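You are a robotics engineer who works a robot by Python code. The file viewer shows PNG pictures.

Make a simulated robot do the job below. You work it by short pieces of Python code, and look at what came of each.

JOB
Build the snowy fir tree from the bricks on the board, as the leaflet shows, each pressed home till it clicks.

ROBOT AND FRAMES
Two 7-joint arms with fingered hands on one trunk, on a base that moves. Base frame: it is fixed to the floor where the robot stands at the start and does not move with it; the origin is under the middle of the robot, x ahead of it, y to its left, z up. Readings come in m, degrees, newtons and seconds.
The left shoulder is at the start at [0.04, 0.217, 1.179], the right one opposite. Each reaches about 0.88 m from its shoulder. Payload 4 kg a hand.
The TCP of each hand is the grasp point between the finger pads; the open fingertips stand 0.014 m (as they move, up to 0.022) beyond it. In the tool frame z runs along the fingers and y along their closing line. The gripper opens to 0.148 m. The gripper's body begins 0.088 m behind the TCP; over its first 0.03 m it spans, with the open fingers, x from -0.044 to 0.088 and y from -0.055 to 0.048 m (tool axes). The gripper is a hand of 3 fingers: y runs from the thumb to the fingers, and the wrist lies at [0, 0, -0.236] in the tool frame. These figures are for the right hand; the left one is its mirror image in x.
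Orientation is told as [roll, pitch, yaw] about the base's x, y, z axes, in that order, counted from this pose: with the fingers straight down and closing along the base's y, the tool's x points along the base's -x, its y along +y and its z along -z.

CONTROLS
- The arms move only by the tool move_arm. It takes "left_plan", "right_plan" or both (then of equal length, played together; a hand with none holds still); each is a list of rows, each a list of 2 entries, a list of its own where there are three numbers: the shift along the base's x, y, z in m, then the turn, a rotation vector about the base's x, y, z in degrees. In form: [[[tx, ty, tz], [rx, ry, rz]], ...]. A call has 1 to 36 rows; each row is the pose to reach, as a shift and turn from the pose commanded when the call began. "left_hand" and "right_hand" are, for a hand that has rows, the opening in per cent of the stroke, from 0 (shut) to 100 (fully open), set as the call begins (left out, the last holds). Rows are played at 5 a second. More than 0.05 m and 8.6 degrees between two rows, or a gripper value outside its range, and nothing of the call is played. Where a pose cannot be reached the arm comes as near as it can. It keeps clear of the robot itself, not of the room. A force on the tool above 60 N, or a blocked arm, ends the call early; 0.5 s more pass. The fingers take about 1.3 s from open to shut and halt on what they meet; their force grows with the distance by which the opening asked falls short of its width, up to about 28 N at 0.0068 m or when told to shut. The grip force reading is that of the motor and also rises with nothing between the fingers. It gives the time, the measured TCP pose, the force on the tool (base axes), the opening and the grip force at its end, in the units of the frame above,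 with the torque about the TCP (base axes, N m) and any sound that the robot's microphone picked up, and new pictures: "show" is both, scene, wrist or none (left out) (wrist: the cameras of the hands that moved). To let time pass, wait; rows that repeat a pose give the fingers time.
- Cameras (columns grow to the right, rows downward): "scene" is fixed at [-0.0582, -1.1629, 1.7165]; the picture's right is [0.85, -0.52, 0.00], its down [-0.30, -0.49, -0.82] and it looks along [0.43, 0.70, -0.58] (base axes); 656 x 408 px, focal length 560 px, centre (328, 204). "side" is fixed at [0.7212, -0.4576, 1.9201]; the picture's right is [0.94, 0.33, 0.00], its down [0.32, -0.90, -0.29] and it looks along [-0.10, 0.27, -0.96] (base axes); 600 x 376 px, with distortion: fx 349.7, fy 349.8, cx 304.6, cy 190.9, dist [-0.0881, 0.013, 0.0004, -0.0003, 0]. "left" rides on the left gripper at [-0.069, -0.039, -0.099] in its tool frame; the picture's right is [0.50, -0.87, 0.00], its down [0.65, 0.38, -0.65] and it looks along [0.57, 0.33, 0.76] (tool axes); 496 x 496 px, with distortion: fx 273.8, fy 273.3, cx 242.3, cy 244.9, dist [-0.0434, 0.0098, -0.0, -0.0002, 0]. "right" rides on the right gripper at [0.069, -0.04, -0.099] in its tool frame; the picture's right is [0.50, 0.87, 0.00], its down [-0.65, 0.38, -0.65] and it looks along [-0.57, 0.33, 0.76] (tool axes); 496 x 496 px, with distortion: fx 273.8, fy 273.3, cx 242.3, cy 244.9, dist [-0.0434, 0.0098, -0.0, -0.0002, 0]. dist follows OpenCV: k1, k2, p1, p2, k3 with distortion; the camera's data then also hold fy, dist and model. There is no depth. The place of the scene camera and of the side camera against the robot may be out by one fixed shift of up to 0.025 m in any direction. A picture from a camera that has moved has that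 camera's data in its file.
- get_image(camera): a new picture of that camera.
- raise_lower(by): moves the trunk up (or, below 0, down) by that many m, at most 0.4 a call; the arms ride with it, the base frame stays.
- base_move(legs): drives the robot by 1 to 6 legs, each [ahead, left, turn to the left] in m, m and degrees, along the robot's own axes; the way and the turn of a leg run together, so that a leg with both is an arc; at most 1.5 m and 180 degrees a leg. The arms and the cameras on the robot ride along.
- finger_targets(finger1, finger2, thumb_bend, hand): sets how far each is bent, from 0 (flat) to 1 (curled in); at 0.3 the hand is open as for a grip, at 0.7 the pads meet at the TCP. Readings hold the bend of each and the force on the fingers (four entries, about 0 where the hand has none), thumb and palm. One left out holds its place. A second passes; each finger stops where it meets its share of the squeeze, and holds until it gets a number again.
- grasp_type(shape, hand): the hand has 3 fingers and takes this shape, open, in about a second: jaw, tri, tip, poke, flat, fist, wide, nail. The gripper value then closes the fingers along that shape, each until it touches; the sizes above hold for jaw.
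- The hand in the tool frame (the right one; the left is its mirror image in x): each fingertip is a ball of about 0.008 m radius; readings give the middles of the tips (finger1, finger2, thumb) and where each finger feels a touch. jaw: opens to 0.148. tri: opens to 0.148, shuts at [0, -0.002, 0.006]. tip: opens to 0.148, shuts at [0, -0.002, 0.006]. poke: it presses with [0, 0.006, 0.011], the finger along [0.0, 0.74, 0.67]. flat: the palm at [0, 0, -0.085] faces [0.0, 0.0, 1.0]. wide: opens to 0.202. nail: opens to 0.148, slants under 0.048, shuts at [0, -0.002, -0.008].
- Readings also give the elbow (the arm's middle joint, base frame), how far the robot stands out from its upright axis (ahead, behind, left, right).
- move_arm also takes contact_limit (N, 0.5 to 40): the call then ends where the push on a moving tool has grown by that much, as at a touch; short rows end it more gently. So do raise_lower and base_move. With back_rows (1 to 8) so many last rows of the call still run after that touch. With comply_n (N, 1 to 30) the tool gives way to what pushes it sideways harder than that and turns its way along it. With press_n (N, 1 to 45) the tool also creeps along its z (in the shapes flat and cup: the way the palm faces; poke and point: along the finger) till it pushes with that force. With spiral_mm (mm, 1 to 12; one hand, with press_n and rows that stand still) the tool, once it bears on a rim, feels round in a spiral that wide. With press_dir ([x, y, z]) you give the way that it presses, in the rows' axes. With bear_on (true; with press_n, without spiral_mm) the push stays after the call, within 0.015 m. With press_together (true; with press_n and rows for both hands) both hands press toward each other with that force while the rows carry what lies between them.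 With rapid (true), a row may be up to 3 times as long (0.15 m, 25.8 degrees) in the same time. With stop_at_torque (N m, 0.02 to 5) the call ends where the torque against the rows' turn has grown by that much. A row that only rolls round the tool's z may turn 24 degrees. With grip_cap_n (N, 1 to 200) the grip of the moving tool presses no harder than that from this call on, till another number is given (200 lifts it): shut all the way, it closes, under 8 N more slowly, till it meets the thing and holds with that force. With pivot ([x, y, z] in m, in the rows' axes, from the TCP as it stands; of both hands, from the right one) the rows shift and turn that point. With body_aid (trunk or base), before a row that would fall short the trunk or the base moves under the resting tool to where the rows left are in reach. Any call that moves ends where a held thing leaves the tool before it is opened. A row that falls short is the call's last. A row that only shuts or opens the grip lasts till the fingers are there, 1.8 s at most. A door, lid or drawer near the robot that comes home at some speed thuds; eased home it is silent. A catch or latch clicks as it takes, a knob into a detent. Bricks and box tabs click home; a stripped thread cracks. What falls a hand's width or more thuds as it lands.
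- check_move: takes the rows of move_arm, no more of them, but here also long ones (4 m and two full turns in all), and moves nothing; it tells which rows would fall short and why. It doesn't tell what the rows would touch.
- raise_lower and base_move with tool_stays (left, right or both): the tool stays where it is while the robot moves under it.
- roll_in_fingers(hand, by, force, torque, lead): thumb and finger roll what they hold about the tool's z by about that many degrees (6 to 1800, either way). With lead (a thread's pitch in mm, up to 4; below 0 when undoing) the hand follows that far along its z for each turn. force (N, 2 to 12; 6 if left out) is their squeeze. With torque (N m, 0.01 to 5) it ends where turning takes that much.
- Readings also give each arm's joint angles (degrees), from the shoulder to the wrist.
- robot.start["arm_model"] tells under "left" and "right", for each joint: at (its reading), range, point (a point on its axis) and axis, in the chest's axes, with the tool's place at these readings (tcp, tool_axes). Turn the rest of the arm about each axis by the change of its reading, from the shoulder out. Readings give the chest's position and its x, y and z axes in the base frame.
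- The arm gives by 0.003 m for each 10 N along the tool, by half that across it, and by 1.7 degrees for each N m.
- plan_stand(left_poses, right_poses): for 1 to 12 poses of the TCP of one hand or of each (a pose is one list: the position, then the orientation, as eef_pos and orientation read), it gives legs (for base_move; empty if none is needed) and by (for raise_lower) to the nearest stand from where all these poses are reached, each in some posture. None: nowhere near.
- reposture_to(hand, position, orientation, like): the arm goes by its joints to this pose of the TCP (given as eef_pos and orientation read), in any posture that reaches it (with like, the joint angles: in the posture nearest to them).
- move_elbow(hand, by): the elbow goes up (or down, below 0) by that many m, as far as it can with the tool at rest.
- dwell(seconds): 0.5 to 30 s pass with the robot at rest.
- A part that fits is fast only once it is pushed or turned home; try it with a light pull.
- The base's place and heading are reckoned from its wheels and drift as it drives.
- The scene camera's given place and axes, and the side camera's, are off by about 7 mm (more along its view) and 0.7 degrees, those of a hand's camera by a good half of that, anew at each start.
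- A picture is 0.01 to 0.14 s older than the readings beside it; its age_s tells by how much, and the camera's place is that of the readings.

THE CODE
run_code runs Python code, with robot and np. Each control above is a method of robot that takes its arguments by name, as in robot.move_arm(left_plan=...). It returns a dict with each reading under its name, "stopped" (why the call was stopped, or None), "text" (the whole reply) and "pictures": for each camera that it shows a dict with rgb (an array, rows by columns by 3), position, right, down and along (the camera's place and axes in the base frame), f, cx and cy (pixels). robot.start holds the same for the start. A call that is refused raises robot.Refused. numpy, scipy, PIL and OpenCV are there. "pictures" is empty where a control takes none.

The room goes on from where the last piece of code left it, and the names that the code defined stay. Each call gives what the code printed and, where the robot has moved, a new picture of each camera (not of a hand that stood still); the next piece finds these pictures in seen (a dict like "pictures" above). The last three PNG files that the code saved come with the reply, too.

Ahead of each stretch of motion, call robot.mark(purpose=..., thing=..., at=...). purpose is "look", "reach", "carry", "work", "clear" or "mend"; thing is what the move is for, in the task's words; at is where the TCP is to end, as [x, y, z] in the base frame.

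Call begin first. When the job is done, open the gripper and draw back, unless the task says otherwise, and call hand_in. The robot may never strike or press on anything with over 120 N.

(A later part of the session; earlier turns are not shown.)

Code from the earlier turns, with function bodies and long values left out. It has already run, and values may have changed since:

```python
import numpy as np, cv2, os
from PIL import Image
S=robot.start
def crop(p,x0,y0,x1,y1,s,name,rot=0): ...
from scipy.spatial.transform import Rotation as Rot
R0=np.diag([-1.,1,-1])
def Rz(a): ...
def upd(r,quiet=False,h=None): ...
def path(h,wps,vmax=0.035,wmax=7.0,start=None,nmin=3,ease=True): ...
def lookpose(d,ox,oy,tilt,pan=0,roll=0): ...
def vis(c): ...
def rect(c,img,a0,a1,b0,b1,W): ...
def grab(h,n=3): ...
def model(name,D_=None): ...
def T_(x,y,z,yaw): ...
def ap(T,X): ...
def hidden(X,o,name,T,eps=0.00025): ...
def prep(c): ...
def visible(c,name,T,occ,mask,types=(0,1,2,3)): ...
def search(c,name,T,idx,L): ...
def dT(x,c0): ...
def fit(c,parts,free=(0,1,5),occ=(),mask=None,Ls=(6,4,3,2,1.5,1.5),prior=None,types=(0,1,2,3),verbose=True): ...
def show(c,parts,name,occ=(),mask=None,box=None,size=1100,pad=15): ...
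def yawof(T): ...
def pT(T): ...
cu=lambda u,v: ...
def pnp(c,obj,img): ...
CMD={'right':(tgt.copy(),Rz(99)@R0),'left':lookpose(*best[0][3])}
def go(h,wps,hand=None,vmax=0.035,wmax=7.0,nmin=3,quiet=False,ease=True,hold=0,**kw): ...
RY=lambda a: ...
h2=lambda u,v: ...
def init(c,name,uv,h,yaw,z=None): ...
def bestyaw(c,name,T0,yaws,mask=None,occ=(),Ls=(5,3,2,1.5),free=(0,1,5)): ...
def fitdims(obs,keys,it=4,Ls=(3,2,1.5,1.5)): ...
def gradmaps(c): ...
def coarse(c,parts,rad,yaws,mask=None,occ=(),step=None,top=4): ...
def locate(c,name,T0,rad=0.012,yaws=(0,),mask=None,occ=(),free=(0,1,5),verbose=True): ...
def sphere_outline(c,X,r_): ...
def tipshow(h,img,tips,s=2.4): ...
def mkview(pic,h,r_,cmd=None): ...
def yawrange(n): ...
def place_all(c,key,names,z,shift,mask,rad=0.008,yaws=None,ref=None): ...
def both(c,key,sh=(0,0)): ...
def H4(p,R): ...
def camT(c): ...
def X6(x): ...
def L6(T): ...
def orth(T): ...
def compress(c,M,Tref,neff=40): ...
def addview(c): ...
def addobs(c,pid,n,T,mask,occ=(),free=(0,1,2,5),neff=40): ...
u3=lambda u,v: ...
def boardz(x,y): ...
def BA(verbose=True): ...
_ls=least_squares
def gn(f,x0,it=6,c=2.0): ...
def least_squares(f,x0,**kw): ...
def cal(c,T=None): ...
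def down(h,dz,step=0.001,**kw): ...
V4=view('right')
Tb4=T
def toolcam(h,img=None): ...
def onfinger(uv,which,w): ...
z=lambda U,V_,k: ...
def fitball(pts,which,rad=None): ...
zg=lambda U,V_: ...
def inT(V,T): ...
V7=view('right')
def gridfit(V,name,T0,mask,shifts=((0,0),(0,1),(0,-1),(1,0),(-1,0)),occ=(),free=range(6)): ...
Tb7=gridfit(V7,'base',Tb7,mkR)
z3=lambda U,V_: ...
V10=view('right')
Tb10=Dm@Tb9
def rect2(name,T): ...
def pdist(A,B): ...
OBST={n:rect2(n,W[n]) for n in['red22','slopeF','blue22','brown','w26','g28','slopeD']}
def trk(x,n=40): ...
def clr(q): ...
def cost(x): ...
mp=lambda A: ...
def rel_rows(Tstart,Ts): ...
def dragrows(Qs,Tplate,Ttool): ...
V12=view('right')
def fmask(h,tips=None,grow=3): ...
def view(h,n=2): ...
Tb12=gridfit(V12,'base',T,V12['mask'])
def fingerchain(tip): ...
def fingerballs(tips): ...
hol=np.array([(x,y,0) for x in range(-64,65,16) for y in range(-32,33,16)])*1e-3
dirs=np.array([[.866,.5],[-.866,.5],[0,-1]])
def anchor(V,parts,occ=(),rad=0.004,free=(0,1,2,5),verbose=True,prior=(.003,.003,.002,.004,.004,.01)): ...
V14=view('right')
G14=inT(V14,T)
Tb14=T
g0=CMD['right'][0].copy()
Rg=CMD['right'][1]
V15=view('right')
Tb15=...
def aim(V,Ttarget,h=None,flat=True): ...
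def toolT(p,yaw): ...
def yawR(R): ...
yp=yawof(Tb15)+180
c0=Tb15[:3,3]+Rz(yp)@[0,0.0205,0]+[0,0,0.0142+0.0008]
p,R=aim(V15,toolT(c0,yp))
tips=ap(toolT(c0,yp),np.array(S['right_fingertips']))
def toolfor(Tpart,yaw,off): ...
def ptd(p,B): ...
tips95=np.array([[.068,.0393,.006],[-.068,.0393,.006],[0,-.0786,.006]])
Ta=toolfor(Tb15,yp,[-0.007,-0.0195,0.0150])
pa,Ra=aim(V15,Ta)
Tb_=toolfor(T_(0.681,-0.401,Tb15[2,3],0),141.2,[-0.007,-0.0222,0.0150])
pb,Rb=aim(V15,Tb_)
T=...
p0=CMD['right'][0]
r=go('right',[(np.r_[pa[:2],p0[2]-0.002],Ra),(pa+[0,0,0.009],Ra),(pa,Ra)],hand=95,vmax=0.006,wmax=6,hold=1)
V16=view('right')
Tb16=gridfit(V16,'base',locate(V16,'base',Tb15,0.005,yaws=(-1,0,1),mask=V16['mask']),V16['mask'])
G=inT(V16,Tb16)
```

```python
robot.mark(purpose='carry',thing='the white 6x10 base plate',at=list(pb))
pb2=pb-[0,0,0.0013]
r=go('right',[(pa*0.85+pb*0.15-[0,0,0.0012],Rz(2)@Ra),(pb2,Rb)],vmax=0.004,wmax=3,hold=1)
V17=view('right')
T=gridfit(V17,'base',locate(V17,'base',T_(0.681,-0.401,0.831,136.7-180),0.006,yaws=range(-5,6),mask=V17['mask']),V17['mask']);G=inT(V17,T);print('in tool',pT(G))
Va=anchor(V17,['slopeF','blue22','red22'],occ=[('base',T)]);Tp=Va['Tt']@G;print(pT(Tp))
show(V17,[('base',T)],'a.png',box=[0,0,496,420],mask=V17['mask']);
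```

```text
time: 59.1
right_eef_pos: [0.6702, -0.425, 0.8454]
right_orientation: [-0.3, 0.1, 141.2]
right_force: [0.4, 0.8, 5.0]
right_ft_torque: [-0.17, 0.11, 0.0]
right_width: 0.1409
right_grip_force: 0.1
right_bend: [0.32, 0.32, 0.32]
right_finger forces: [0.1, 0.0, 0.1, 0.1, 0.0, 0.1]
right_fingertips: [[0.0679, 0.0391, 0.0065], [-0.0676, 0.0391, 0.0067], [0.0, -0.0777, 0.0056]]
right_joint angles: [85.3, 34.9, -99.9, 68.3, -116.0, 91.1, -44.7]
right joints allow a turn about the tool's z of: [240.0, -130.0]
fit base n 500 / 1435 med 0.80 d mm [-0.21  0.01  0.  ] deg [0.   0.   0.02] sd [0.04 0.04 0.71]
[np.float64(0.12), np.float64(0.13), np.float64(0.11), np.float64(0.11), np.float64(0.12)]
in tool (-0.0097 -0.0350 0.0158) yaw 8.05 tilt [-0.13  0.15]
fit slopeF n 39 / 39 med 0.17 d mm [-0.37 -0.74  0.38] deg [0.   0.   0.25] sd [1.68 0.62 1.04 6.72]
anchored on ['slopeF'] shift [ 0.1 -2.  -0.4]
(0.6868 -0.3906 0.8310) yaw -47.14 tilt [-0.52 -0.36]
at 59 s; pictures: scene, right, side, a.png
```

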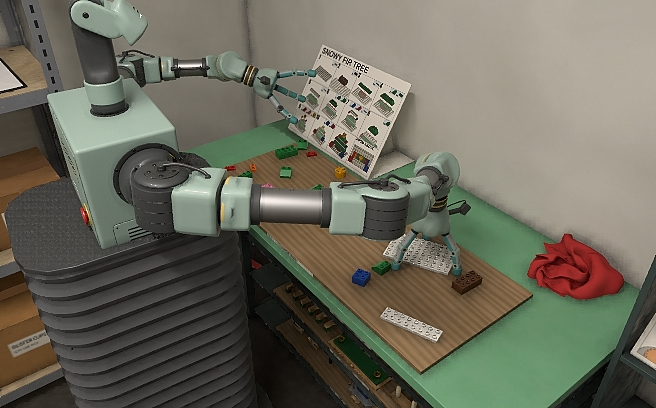

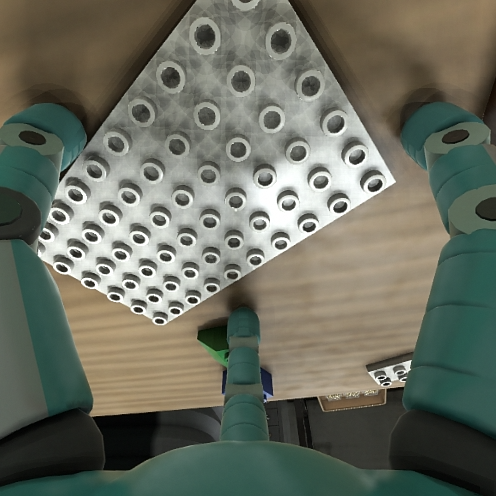

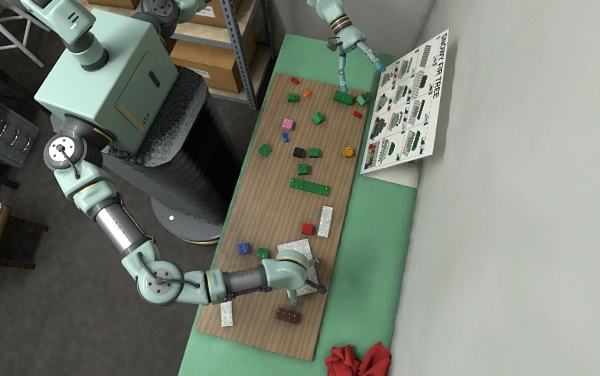

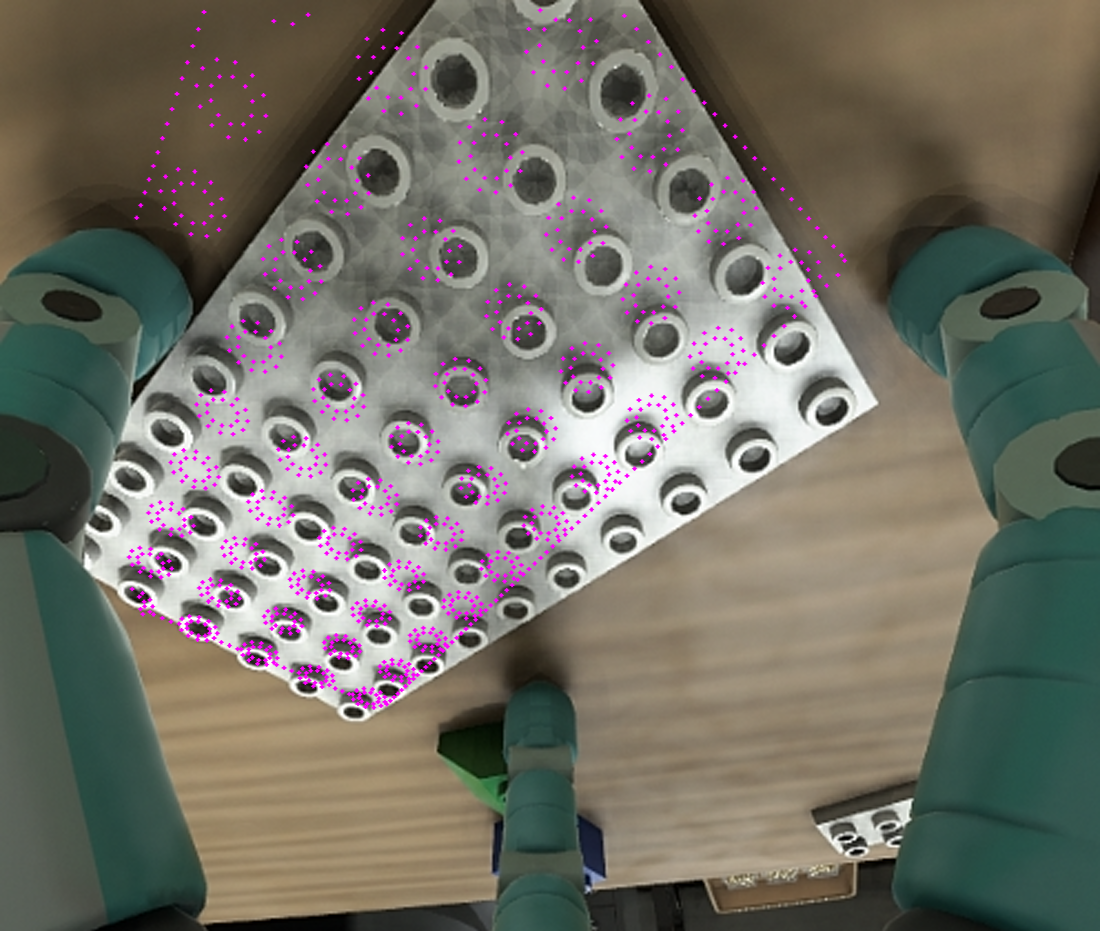

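```python
T=gridfit(V17,'base',locate(V17,'base',T_(0.675,-0.395,0.831,120-180),0.012,yaws=range(-8,9,2),mask=V17['mask']),V17['mask']);G=inT(V17,T);print('in tool',pT(G));Tb17=T
Va=anchor(V17,['slopeF','blue22','red22','w28'],occ=[('base',T)]);Tp=Va['Tt']@G;print(pT(Tp),Va['Tt'][:3,3])
print('tips on plate',ap(np.linalg.inv(G),np.array(r['right_fingertips']))*1e3)
show(V17,[('base',T)],'a.png',box=[0,0,496,420],mask=V17['mask']);
def plan_img(extra=(),tips=(),name='b.png',obst=None,box=(0.88,-0.03,1600)):
    im=np.full((900,900,3),255,np.uint8);mp=lambda A:np.round(np.c_[(-A[:,1]+box[1])*box[2],(box[0]-A[:,0])*box[2]]).astype(np.int32)
    for n,B in (obst or OBST).items(): cv2.fillPoly(im,[mp(B)],(200,0,0))
    for B in extra: cv2.polylines(im,[mp(B)],True,(0,0,200),1)
    for t in tips: cv2.circle(im,tuple(map(int,mp(np.array(t)[None])[0])),int(0.01*box[2]),(0,150,150),1)
    cv2.polylines(im,[mp(np.array([[0.369,0.23],[0.713,0.27],[0.803,-0.635],[0.455,-0.668]]))],True,(120,80,0),2);Image.fromarray(im).save(name)
plan_img([rect2('base',Tp)],ap(Va['Tt'],np.array(r['right_fingertips'])))
```

```text
fit base n 1258 / 1355 med 0.47 d mm [-0.25  0.15  0.  ] deg [ 0.    0.   -0.97] sd [0.02 0.02 0.34]
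[np.float64(0.8), np.float64(0.69), np.float64(0.6), np.float64(0.73), np.float64(0.7)]
in tool (-0.0133 -0.0227 0.0151) yaw 18.14 tilt [-0.04 -0.38]
fit slopeF n 162 / 165 med 0.20 d mm [1.16 0.14 0.69] deg [0.   0.   0.25] sd [0.5  0.09 0.16 1.51]
anchored on ['slopeF', 'w28'] shift [-0.4 -1.8 -0.7]
(0.6757 -0.3978 0.8313) yaw -57.23 tilt [-0.11 -0.  ] [ 0.6717 -0.4238  0.8462]
tips on plate [[ 96.3945 -33.4611   8.1516]
 [-32.3719 -75.6451   8.0426]
 [ -4.4906  56.387    9.8787]]
at 59 s; pictures: a.png, b.png
```

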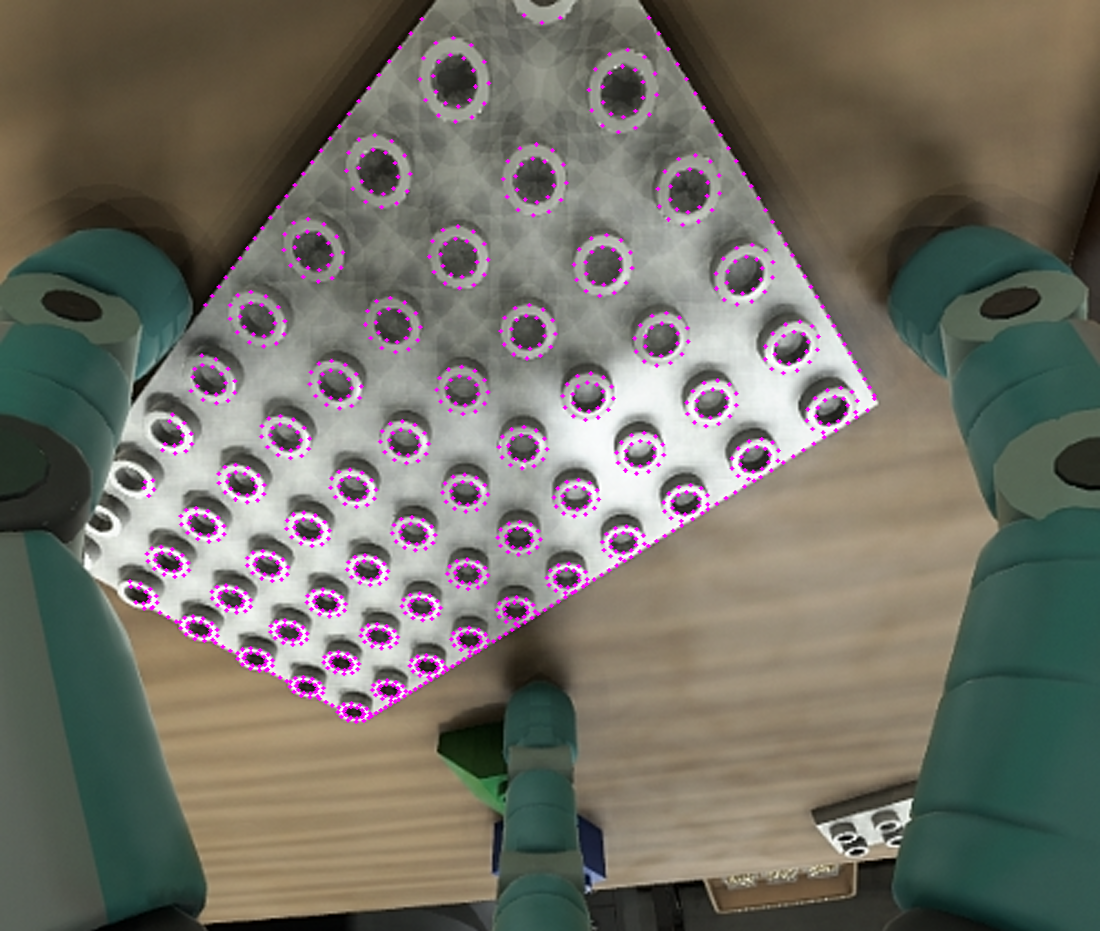

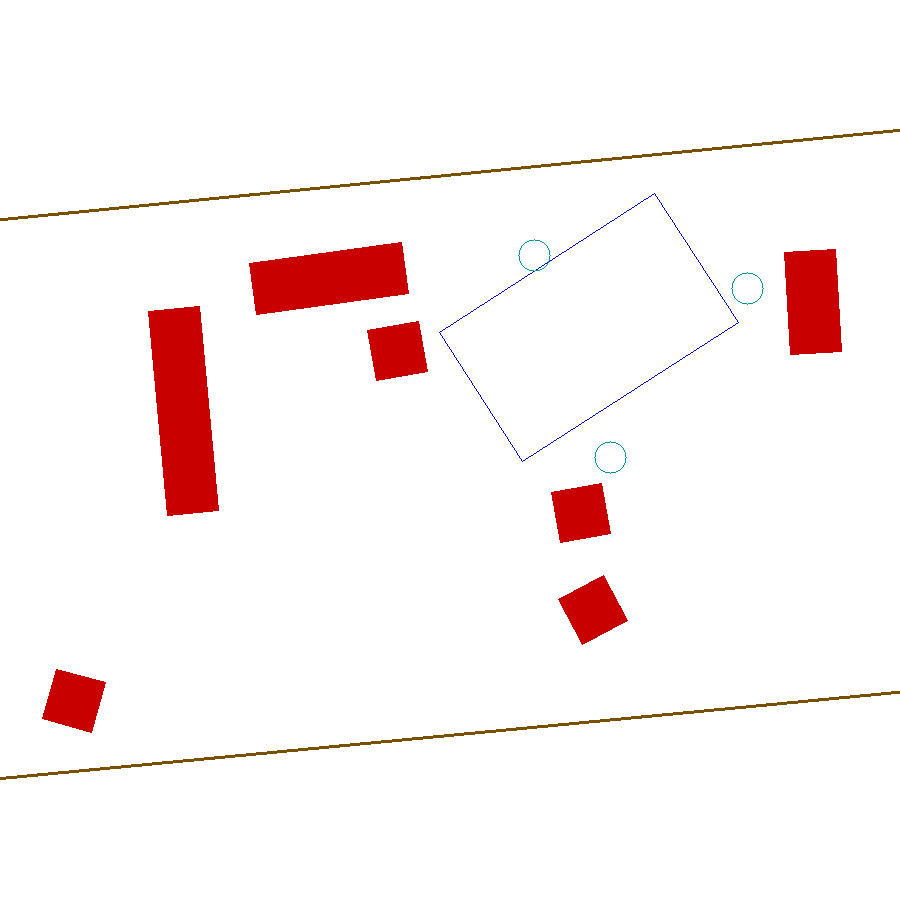

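```python
yp=yawof(Tb17)+180;cc=Tb17[:3,3]
Ta=toolT(ap(T_(*cc,yp-180),[0.038,0.0197,0.0142+0.0004]),yp+60);pa,Ra=aim(V17,Ta);pa[2]=CMD['right'][0][2]+0.0005
p0,R_0=CMD['right']
print('tips',ap(np.linalg.inv(Tb17)@Ta,tips95)*1e3)
robot.mark(purpose='mend',thing='the hold on the white 6x10 base plate',at=list(pa))
away=Rz(yp-180)@np.array([0,0.002,0])
r=go('right',[(p0+away+[0,0,0.012],R_0),(p0+away+[0,0,0.028],Rz(4)@R_0),(pa+[0,0,0.028],Rz(-4)@Ra),(pa+[0,0,0.012],Ra),(pa,Ra)],vmax=0.012,wmax=7,hold=1)
V18=view('right')
Tb18=gridfit(V18,'base',locate(V18,'base',Tb17,0.006,yaws=(-2,-1,0,1,2),mask=V18['mask']),V18['mask']);G=inT(V18,Tb18);print(pT(Tb18),'in tool',pT(G))
print('tips on plate',ap(np.linalg.inv(G),np.array(r['right_fingertips']))*1e3)
```

```text
tips [[106.0437  58.954    8.3892]
 [ 38.0438 -58.8252   8.6598]
 [-30.0606  59.0145   8.5316]]
time: 61.7
right_eef_pos: [0.7115, -0.4193, 0.8461]
right_orientation: [-0.4, -0.1, -176.9]
right_force: [-0.3, 1.0, 1.9]
right_ft_torque: [-0.04, 0.04, 0.01]
right_width: 0.1409
right_grip_force: 0.1
right_bend: [0.32, 0.32, 0.32]
right_finger forces: [0.0, 0.0, 0.1, 0.2, 0.0, 0.0]
right_fingertips: [[0.0679, 0.0391, 0.0065], [-0.0676, 0.0391, 0.0067], [0.0, -0.0777, 0.0056]]
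right_joint angles: [86.2, 26.4, -103.7, 50.5, -109.0, 90.1, -96.3]
right joints allow a turn about the tool's z of: [280.0, -70.0]
fit base n 1096 / 1240 med 0.68 d mm [0.73 0.16 0.  ] deg [ 0.   0.  -0.2] sd [0.03 0.03 0.54]
[np.float64(0.8), np.float64(0.63), np.float64(0.64), np.float64(0.69), np.float64(0.77)]
(0.6756 -0.3974 0.8304) yaw -57.13 tilt [-0.03 -0.04] in tool (-0.0360 -0.0222 0.0164) yaw 60.17 tilt [-0.06 -0.45]
tips on plate [[104.9541  59.6355   9.3368]
 [ 37.5477 -57.9088   9.281 ]
 [-30.1356  58.8318  11.2298]]
at 62 s; pictures: scene, right, side
```

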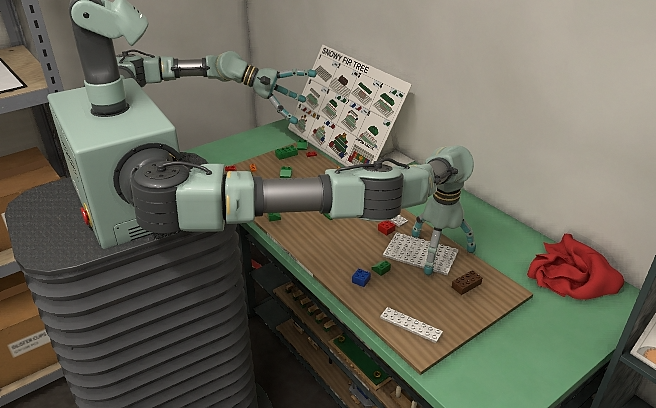

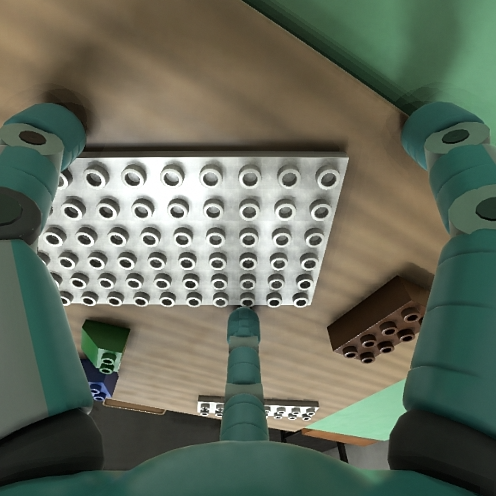

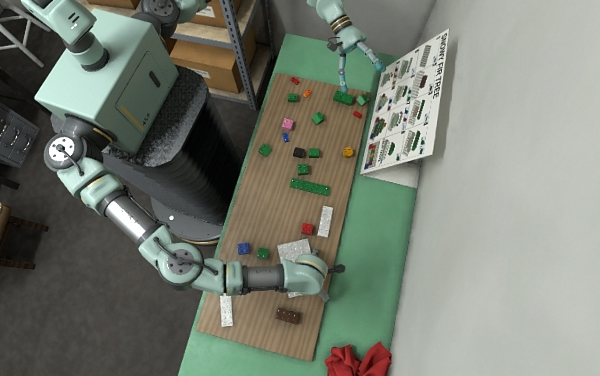

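```python
p0,R_0=CMD['right'];cc=p0+V18['Tt'][:3,:3]@G[:3,3];cc[2]=p0[2]
n_w=V18['Tt'][:3,:3]@G[:3,2];lev=Rot.from_rotvec(np.cross(-V18['Tt'][:3,2],n_w)).as_matrix()
wps=[(cc+Rz(a)@(p0-cc)-[0,0,0.0007],Rz(a)@lev@R_0) for a in(2,10,18.9)]
robot.mark(purpose='carry',thing='the white 6x10 base plate',at=list(wps[-1][0]))
r=go('right',wps,vmax=0.004,wmax=3,hold=1)
V19=view('right')
T=gridfit(V19,'base',locate(V19,'base',T_(*Tb18[:3,3],yawof(Tb18)+10),0.008,yaws=range(-10,9,2),mask=V19['mask']),V19['mask']);G=inT(V19,T);print('in tool',pT(G));Tb19=T
Va=anchor(V19,['slopeF','blue22','red22','brown'],occ=[('base',T)]);Tp=Va['Tt']@G;print(pT(Tp))
show(V19,[('base',T)],'a.png',box=[0,0,496,420],mask=V19['mask']);plan_img([rect2('base',Tp)],ap(Va['Tt'],np.array(r['right_fingertips'])))
```

```text
time: 64.3
right_eef_pos: [0.7174, -0.406, 0.8513]
right_orientation: [0.6, -0.9, -157.7]
right_force: [3.9, 2.3, 16.4]
right_ft_torque: [-0.79, 0.73, -0.17]
right_width: 0.1409
right_grip_force: 0.1
right_bend: [0.32, 0.31, 0.32]
right_finger forces: [0.0, 0.0, 0.1, 0.1, 0.0, 0.0]
right_fingertips: [[0.0679, 0.0391, 0.0065], [-0.0701, 0.0403, 0.005], [0.0, -0.0777, 0.0056]]
right_joint angles: [87.1, 23.1, -105.9, 47.1, -107.9, 91.2, -116.1]
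right joints allow a turn about the tool's z of: [300.0, -50.0]
fit base n 1177 / 1218 med 0.57 d mm [ 0.02 -0.29  0.  ] deg [ 0.    0.   -0.29] sd [0.03 0.03 0.52]
[np.float64(0.82), np.float64(0.61), np.float64(0.66), np.float64(0.71), np.float64(0.79)]
in tool (-0.0407 -0.0228 0.0205) yaw 75.45 tilt [-0.93  0.48]
fit brown n 245 / 301 med 0.18 d mm [0.29 1.82 1.12] deg [ 0.    0.   -0.05] sd [0.14 0.38 0.19 3.28]
anchored on ['brown'] shift [-2.  -0.  -1.1]
(0.6693 -0.3986 0.8305) yaw -53.31 tilt [-0.03  0.12]
at 64 s; pictures: scene, right, side, a.png, b.png
```

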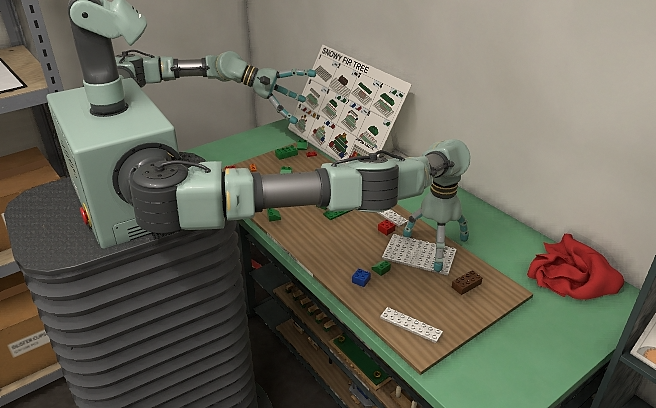

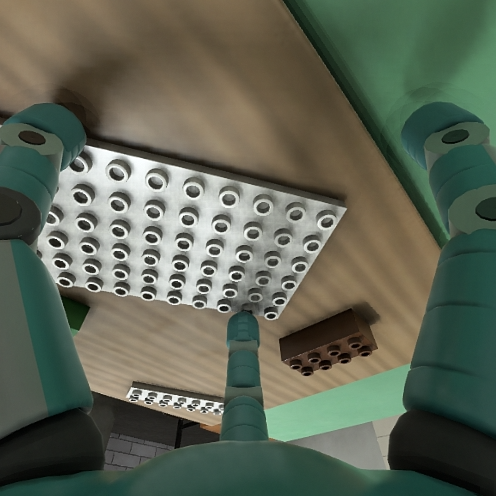

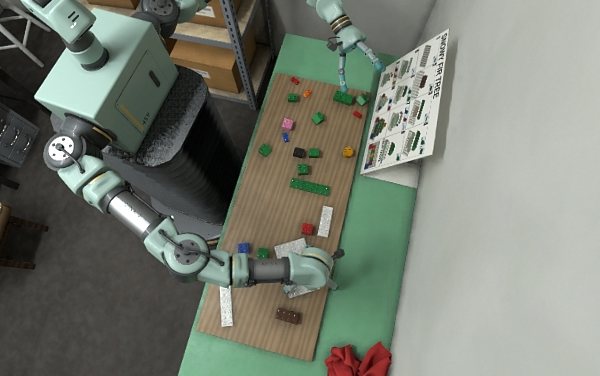

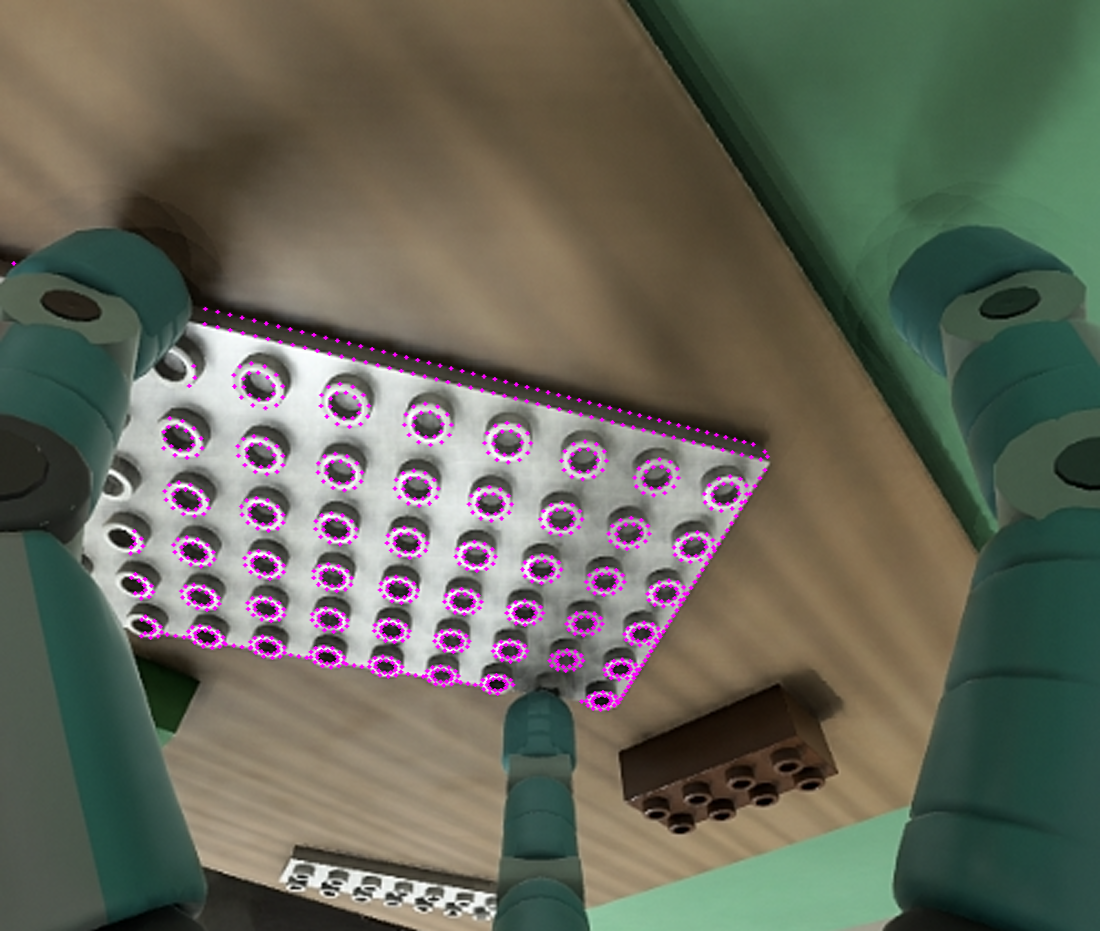

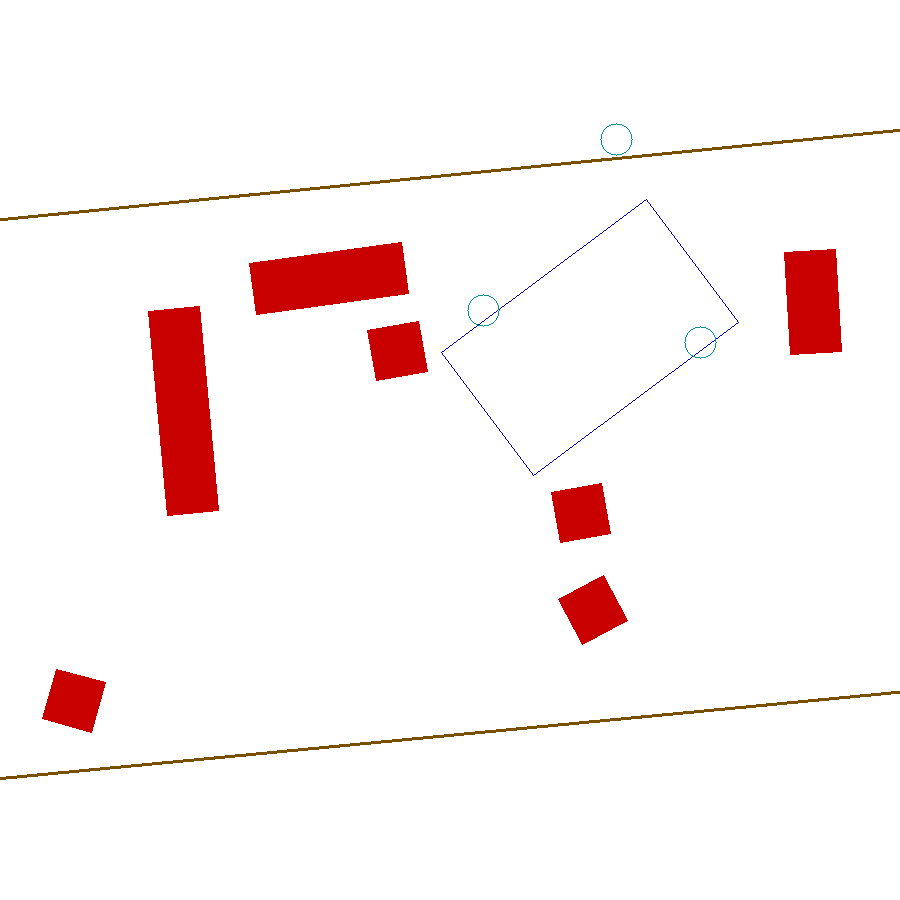

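```python
def triples(G,rmax=0.055,yr=15):
    Ht=ap(G,hol)[:,:2];res=[]
    for yaw in np.arange(-yr,yr+.1,0.25):
        dd=dirs@Rz(yaw)[:2,:2].T;nn=np.c_[-dd[:,1],dd[:,0]];a=Ht@nn.T
        Ssum=a[:,None,None,0]+a[None,:,None,1]+a[None,None,:,2]
        for i,j,k in zip(*np.where(abs(Ssum)<0.0004)):
            c=np.linalg.lstsq(nn,[a[i,0],a[j,1],a[k,2]],rcond=None)[0];rr=((Ht[[i,j,k]]-c)*dd).sum(1)
            if rr.min()>0.025 and rr.max()<rmax:
                cp=ap(np.linalg.inv(G),np.r_[c,0.02])[:2]
                res.append((-0.3*np.linalg.norm(cp)*1e3-0.1*abs(yaw)-np.ptp(rr)*1e3,yaw,c,rr,hol[[i,j,k],:2]))
    res.sort(key=lambda x:-x[0]);return res
res=triples(G)
for x in res[:8]: print(round(x[0],1),x[1],(x[2]*1e3).round(1),(x[3]*1e3).round(1),(x[4]*1e3).tolist())
g0=CMD['right'][0].copy();Rg=RY(yawR(CMD['right'][1]))
robot.mark(purpose='mend',thing='the hold on the white 6x10 base plate',at=[0.669,-0.399,0.853])
r=go('right',[(g0+[0,0,0.021],Rg)],vmax=0.012,quiet=True)
V20=view('right')
Tb20=gridfit(V20,'base',locate(V20,'base',T_(*Tb19[:2,3],0.8305,yawof(Tb19)),0.006,yaws=(-2,-1,0,1,2),mask=V20['mask']),V20['mask']);G=inT(V20,Tb20);print(pT(Tb20),'in tool',pT(G))
Va=anchor(V20,['slopeF','blue22','red22','brown','w28'],occ=[('base',Tb20)]);Tp=Va['Tt']@G;print(pT(Tp))
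```

```text
-4.8 0.5 [-33.6 -18.6] [37.  39.2 39.2] [[32.0, 32.0], [16.0, -32.0], [-32.0, 16.0]]
-5.8 0.5 [-37.6 -34. ] [37.  39.2 39.2] [[16.0, 32.0], [0.0, -32.0], [-48.0, 16.0]]
-9.0 0.25 [-49.  -27.6] [32.2 26.1 26.1] [[16.0, 16.0], [0.0, -32.0], [-32.0, 0.0]]
-9.0 0.5 [-48.9 -27.6] [32.2 26.1 26.1] [[16.0, 16.0], [0.0, -32.0], [-32.0, 0.0]]
-9.1 0.5 [-29.5  -3.1] [37.  39.2 39.2] [[48.0, 32.0], [32.0, -32.0], [-16.0, 16.0]]
-9.5 0.25 [-33.5 -31.6] [32.2 26.1 26.1] [[16.0, 32.0], [0.0, -16.0], [-32.0, 16.0]]
-9.5 0.25 [-44.9 -12.1] [32.2 26.1 26.1] [[32.0, 16.0], [16.0, -32.0], [-16.0, 0.0]]
-9.5 0.5 [-44.9 -12.1] [32.2 26.1 26.1] [[32.0, 16.0], [16.0, -32.0], [-16.0, 0.0]]
fit base n 1261 / 1303 med 0.33 d mm [-0.16  0.05  0.  ] deg [0.   0.   0.04] sd [0.02 0.02 0.4 ]
[np.float64(0.82), np.float64(0.6), np.float64(0.66), np.float64(0.71), np.float64(0.79)]
(0.6711 -0.3986 0.8313) yaw -53.39 tilt [ 0.14 -0.08] in tool (-0.0404 -0.0237 0.0348) yaw 75.66 tilt [-0.28 -0.36]
fit slopeF n 679 / 751 med 0.24 d mm [0.93 1.15 1.01] deg [0.   0.   0.12] sd [0.1  0.11 0.07 0.6 ]
anchored on ['slopeF', 'brown', 'w28'] shift [-1.6 -1.  -1. ]
(0.6695 -0.3994 0.8303) yaw -53.51 tilt [ 0.14 -0.08]
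at 66 s; pictures: scene, right, side
```

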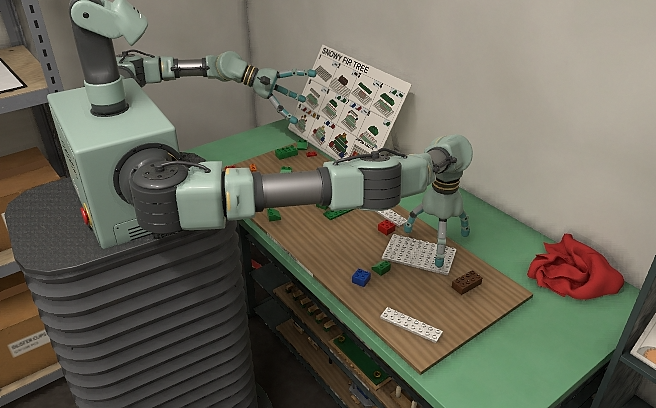

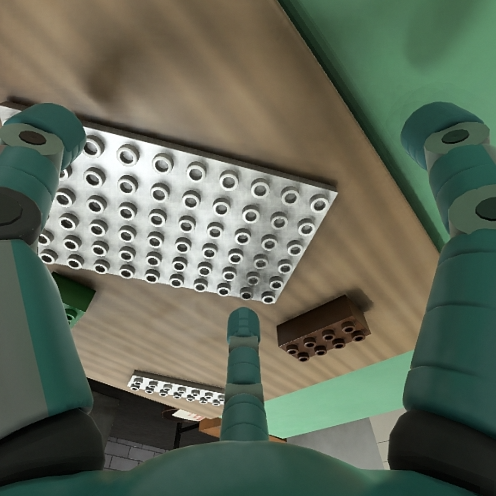

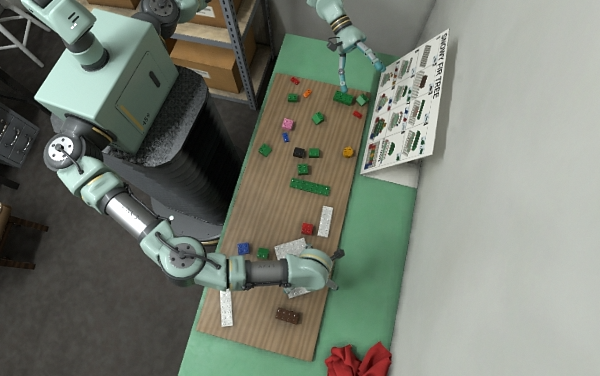

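```python
Hh=ap(Tb20,np.array([[.032,.032,0],[.016,-.032,0],[-.032,.016,0]]));tp=np.c_[dirs*0.0385,np.zeros(3)]
o_=_ls(lambda x:(ap(toolT([x[0],x[1],0],x[2]),tp)-Hh)[:,:2].ravel()*1e3,[0.68,-0.4,202]);print(o_.x,o_.fun.round(1))
Ta=toolT([o_.x[0],o_.x[1],Tb20[2,3]+0.0142+0.0095],o_.x[2]);pa,Ra=aim(V20,Ta);p0=CMD['right'][0]
r=go('right',[(np.r_[pa[:2],p0[2]-0.002],Ra),(pa,Ra)],hand=42,vmax=0.008,hold=1)
V21=view('right')
Tb21=gridfit(V21,'base',locate(V21,'base',Tb20,0.005,yaws=(-1,0,1),mask=V21['mask']),V21['mask']);G=inT(V21,Tb21);print(pT(Tb21),'in tool',pT(G))
print('tips on plate',ap(np.linalg.inv(G),np.array(r['right_fingertips']))*1e3)
Va=anchor(V21,['slopeF','blue22','red22','brown','w28'],occ=[('base',Tb21)]);Tp=Va['Tt']@G;print(pT(Tp))
```

```text
[  0.6785  -0.3997 201.6128] [ 0.8 -0.1 -0.3  0.7 -0.5 -0.5]
time: 67.9
right_eef_pos: [0.6768, -0.4015, 0.8552]
right_orientation: [-0.2, -0.3, -158.6]
right_force: [0.3, 1.4, 0.1]
right_ft_torque: [-0.02, 0.02, 0.01]
right_width: 0.0618
right_grip_force: 0.1
right_bend: [0.53, 0.54, 0.53]
right_finger forces: [0.0, 0.1, 0.0, 0.0, 0.1, 0.0]
right_fingertips: [[0.0331, 0.0194, 0.0062], [-0.0333, 0.0191, 0.006], [-0.0002, -0.0398, 0.0055]]
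right_joint angles: [88.9, 31.2, -105.6, 66.5, -110.4, 89.2, -103.1]
right joints allow a turn about the tool's z of: [300.0, -70.0]
fit base n 1048 / 1093 med 0.36 d mm [0.03 0.2  0.  ] deg [0.   0.   0.26] sd [0.02 0.02 0.36]
[np.float64(0.79), np.float64(0.53), np.float64(0.61), np.float64(0.71), np.float64(0.7)]
(0.6701 -0.3987 0.8306) yaw -53.07 tilt [0.02 0.06] in tool (-0.0068 -0.0034 0.0250) yaw 74.46 tilt [-0.29 -0.33]
tips on plate [[ 32.7636  32.4008  18.4986]
 [ 14.6879 -31.4902  19.0416]
 [-33.187   16.1818  19.715 ]]
fit slopeF n 508 / 545 med 0.21 d mm [-0.49 -0.32  0.05] deg [0.  0.  0.1] sd [0.1  0.08 0.05 0.53]
anchored on ['slopeF', 'brown', 'w28'] shift [-1.5  0.2 -0.1]
(0.6687 -0.3985 0.8306) yaw -53.17 tilt [0.02 0.06]
at 68 s; pictures: scene, right, side
```

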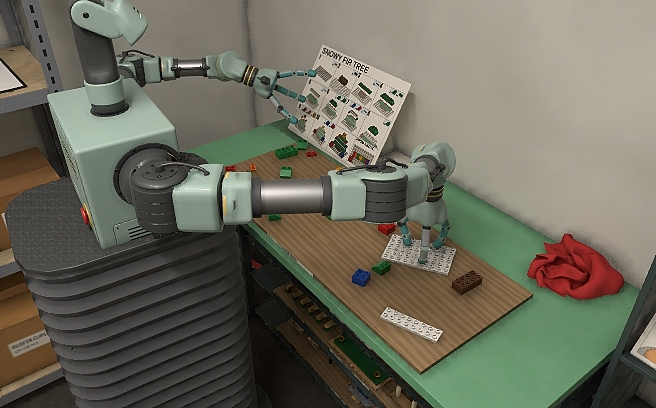

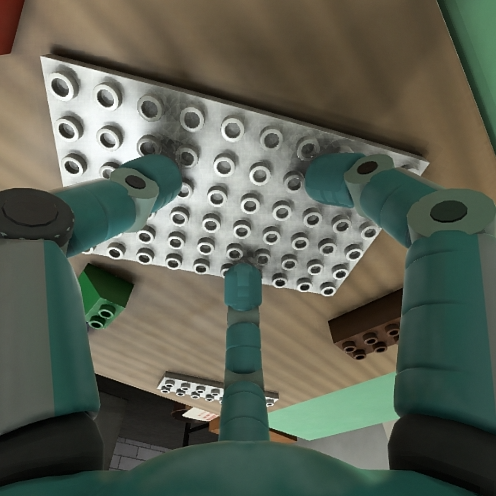

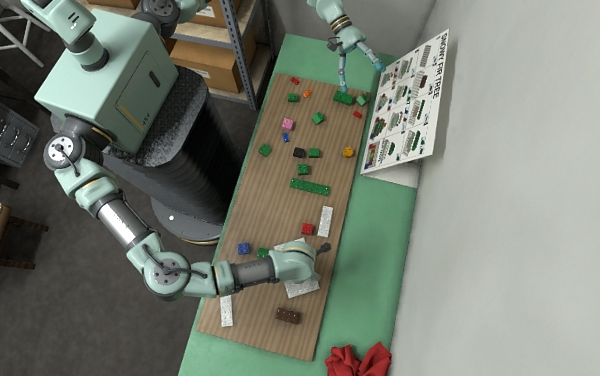

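```python
yq=yawof(Tp)+180;ax=np.array([np.cos(np.radians(yq)),np.sin(np.radians(yq))]);nn=np.array([ax[1],-ax[0]]);c0=Tp[:2,3]
offs=np.arange(-0.015,0.002,0.001);cl=[min(clr(np.r_[c0+nn*o_+ax*s,yq]) for s in np.arange(0,0.19,0.01)) for o_ in offs];ob=offs[np.argmax(cl)];print(ob,max(cl))
pts=[nn*ob*0.2,nn*ob*0.6+ax*0.001,nn*(ob-0.001)+ax*0.004,nn*(ob-0.001)+ax*0.012,nn*(ob-0.0005)+ax*0.022,nn*(ob-0.0005)+ax*0.032,nn*(ob-0.0005)+ax*0.040]
print([round(clr(np.r_[c0+p,yq])*1e3,1) for p in pts])
rows=[[[0,0,0],[0,0,0]]]*3+[[[float(p[0]),float(p[1]),0],[0,0,0]] for p in pts]
robot.mark(purpose='carry',thing='the white 6x10 base plate',at=[0.518,-0.252,0.853])
r=upd(robot.move_arm(right_plan=rows,press_n=5),h='right')
V22=view('right')
T=gridfit(V22,'base',locate(V22,'base',T_(*(V22['Tt']@G)[:2,3],0.8306,yq-180),0.007,yaws=range(-6,7,2),mask=V22['mask']),V22['mask']);G2=inT(V22,T);print('in tool',pT(G2))
print('tips on plate',ap(np.linalg.inv(G2),np.array(r['right_fingertips']))*1e3)
Va=anchor(V22,['slopeF','blue22','red22','brown','w28'],occ=[('base',T)]);Tp=Va['Tt']@G2;print(pT(Tp))
show(V22,[('base',T)],'a.png',box=[0,0,496,420],mask=V22['mask']);plan_img([rect2('base',Tp)],ap(Va['Tt'],np.array(r['right_fingertips'])))
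```

```text
-0.008999999999999994 0.005264484848699904
[np.float64(11.6), np.float64(8.9), np.float64(4.3), np.float64(4.3), np.float64(4.8), np.float64(4.8), np.float64(4.8)]
time: 70.4
right_eef_pos: [0.6452, -0.3761, 0.8533]
right_orientation: [-0.1, -0.3, -158.7]
right_force: [1.2, -1.4, 2.4]
right_ft_torque: [0.0, 0.04, -0.01]
right_width: 0.0614
right_grip_force: 0.3
right_bend: [0.53, 0.53, 0.54]
right_finger forces: [0.1, 0.0, 0.1, 0.1, 0.0, 0.1]
right_fingertips: [[0.0344, 0.0198, 0.0059], [-0.0347, 0.0196, 0.0066], [0.0001, -0.0369, 0.0055]]
right_joint angles: [89.2, 33.1, -105.5, 77.7, -113.1, 88.5, -93.1]
right joints allow a turn about the tool's z of: [290.0, -80.0]
fit base n 1018 / 1067 med 0.45 d mm [0.06 0.3  0.  ] deg [ 0.    0.   -0.93] sd [0.02 0.02 0.37]
[np.float64(0.78), np.float64(0.51), np.float64(0.61), np.float64(0.7), np.float64(0.68)]
in tool (-0.0082 -0.0009 0.0228) yaw 75.29 tilt [-0.23 -0.22]
tips on plate [[ 30.9019  36.0434  16.6051]
 [ 13.1635 -30.7437  16.1881]
 [-32.6455  17.2631  17.3631]]
fit slopeF n 581 / 616 med 0.23 d mm [0.74 0.24 0.71] deg [0.   0.   0.02] sd [0.05 0.03 0.04 0.29]
anchored on ['slopeF', 'blue22', 'red22', 'w28'] shift [-0.4 -0.8 -0.7]
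(0.6378 -0.3758 0.8307) yaw -54.07 tilt [0.04 0.04]
at 70 s; pictures: scene, right, side, a.png, b.png
```

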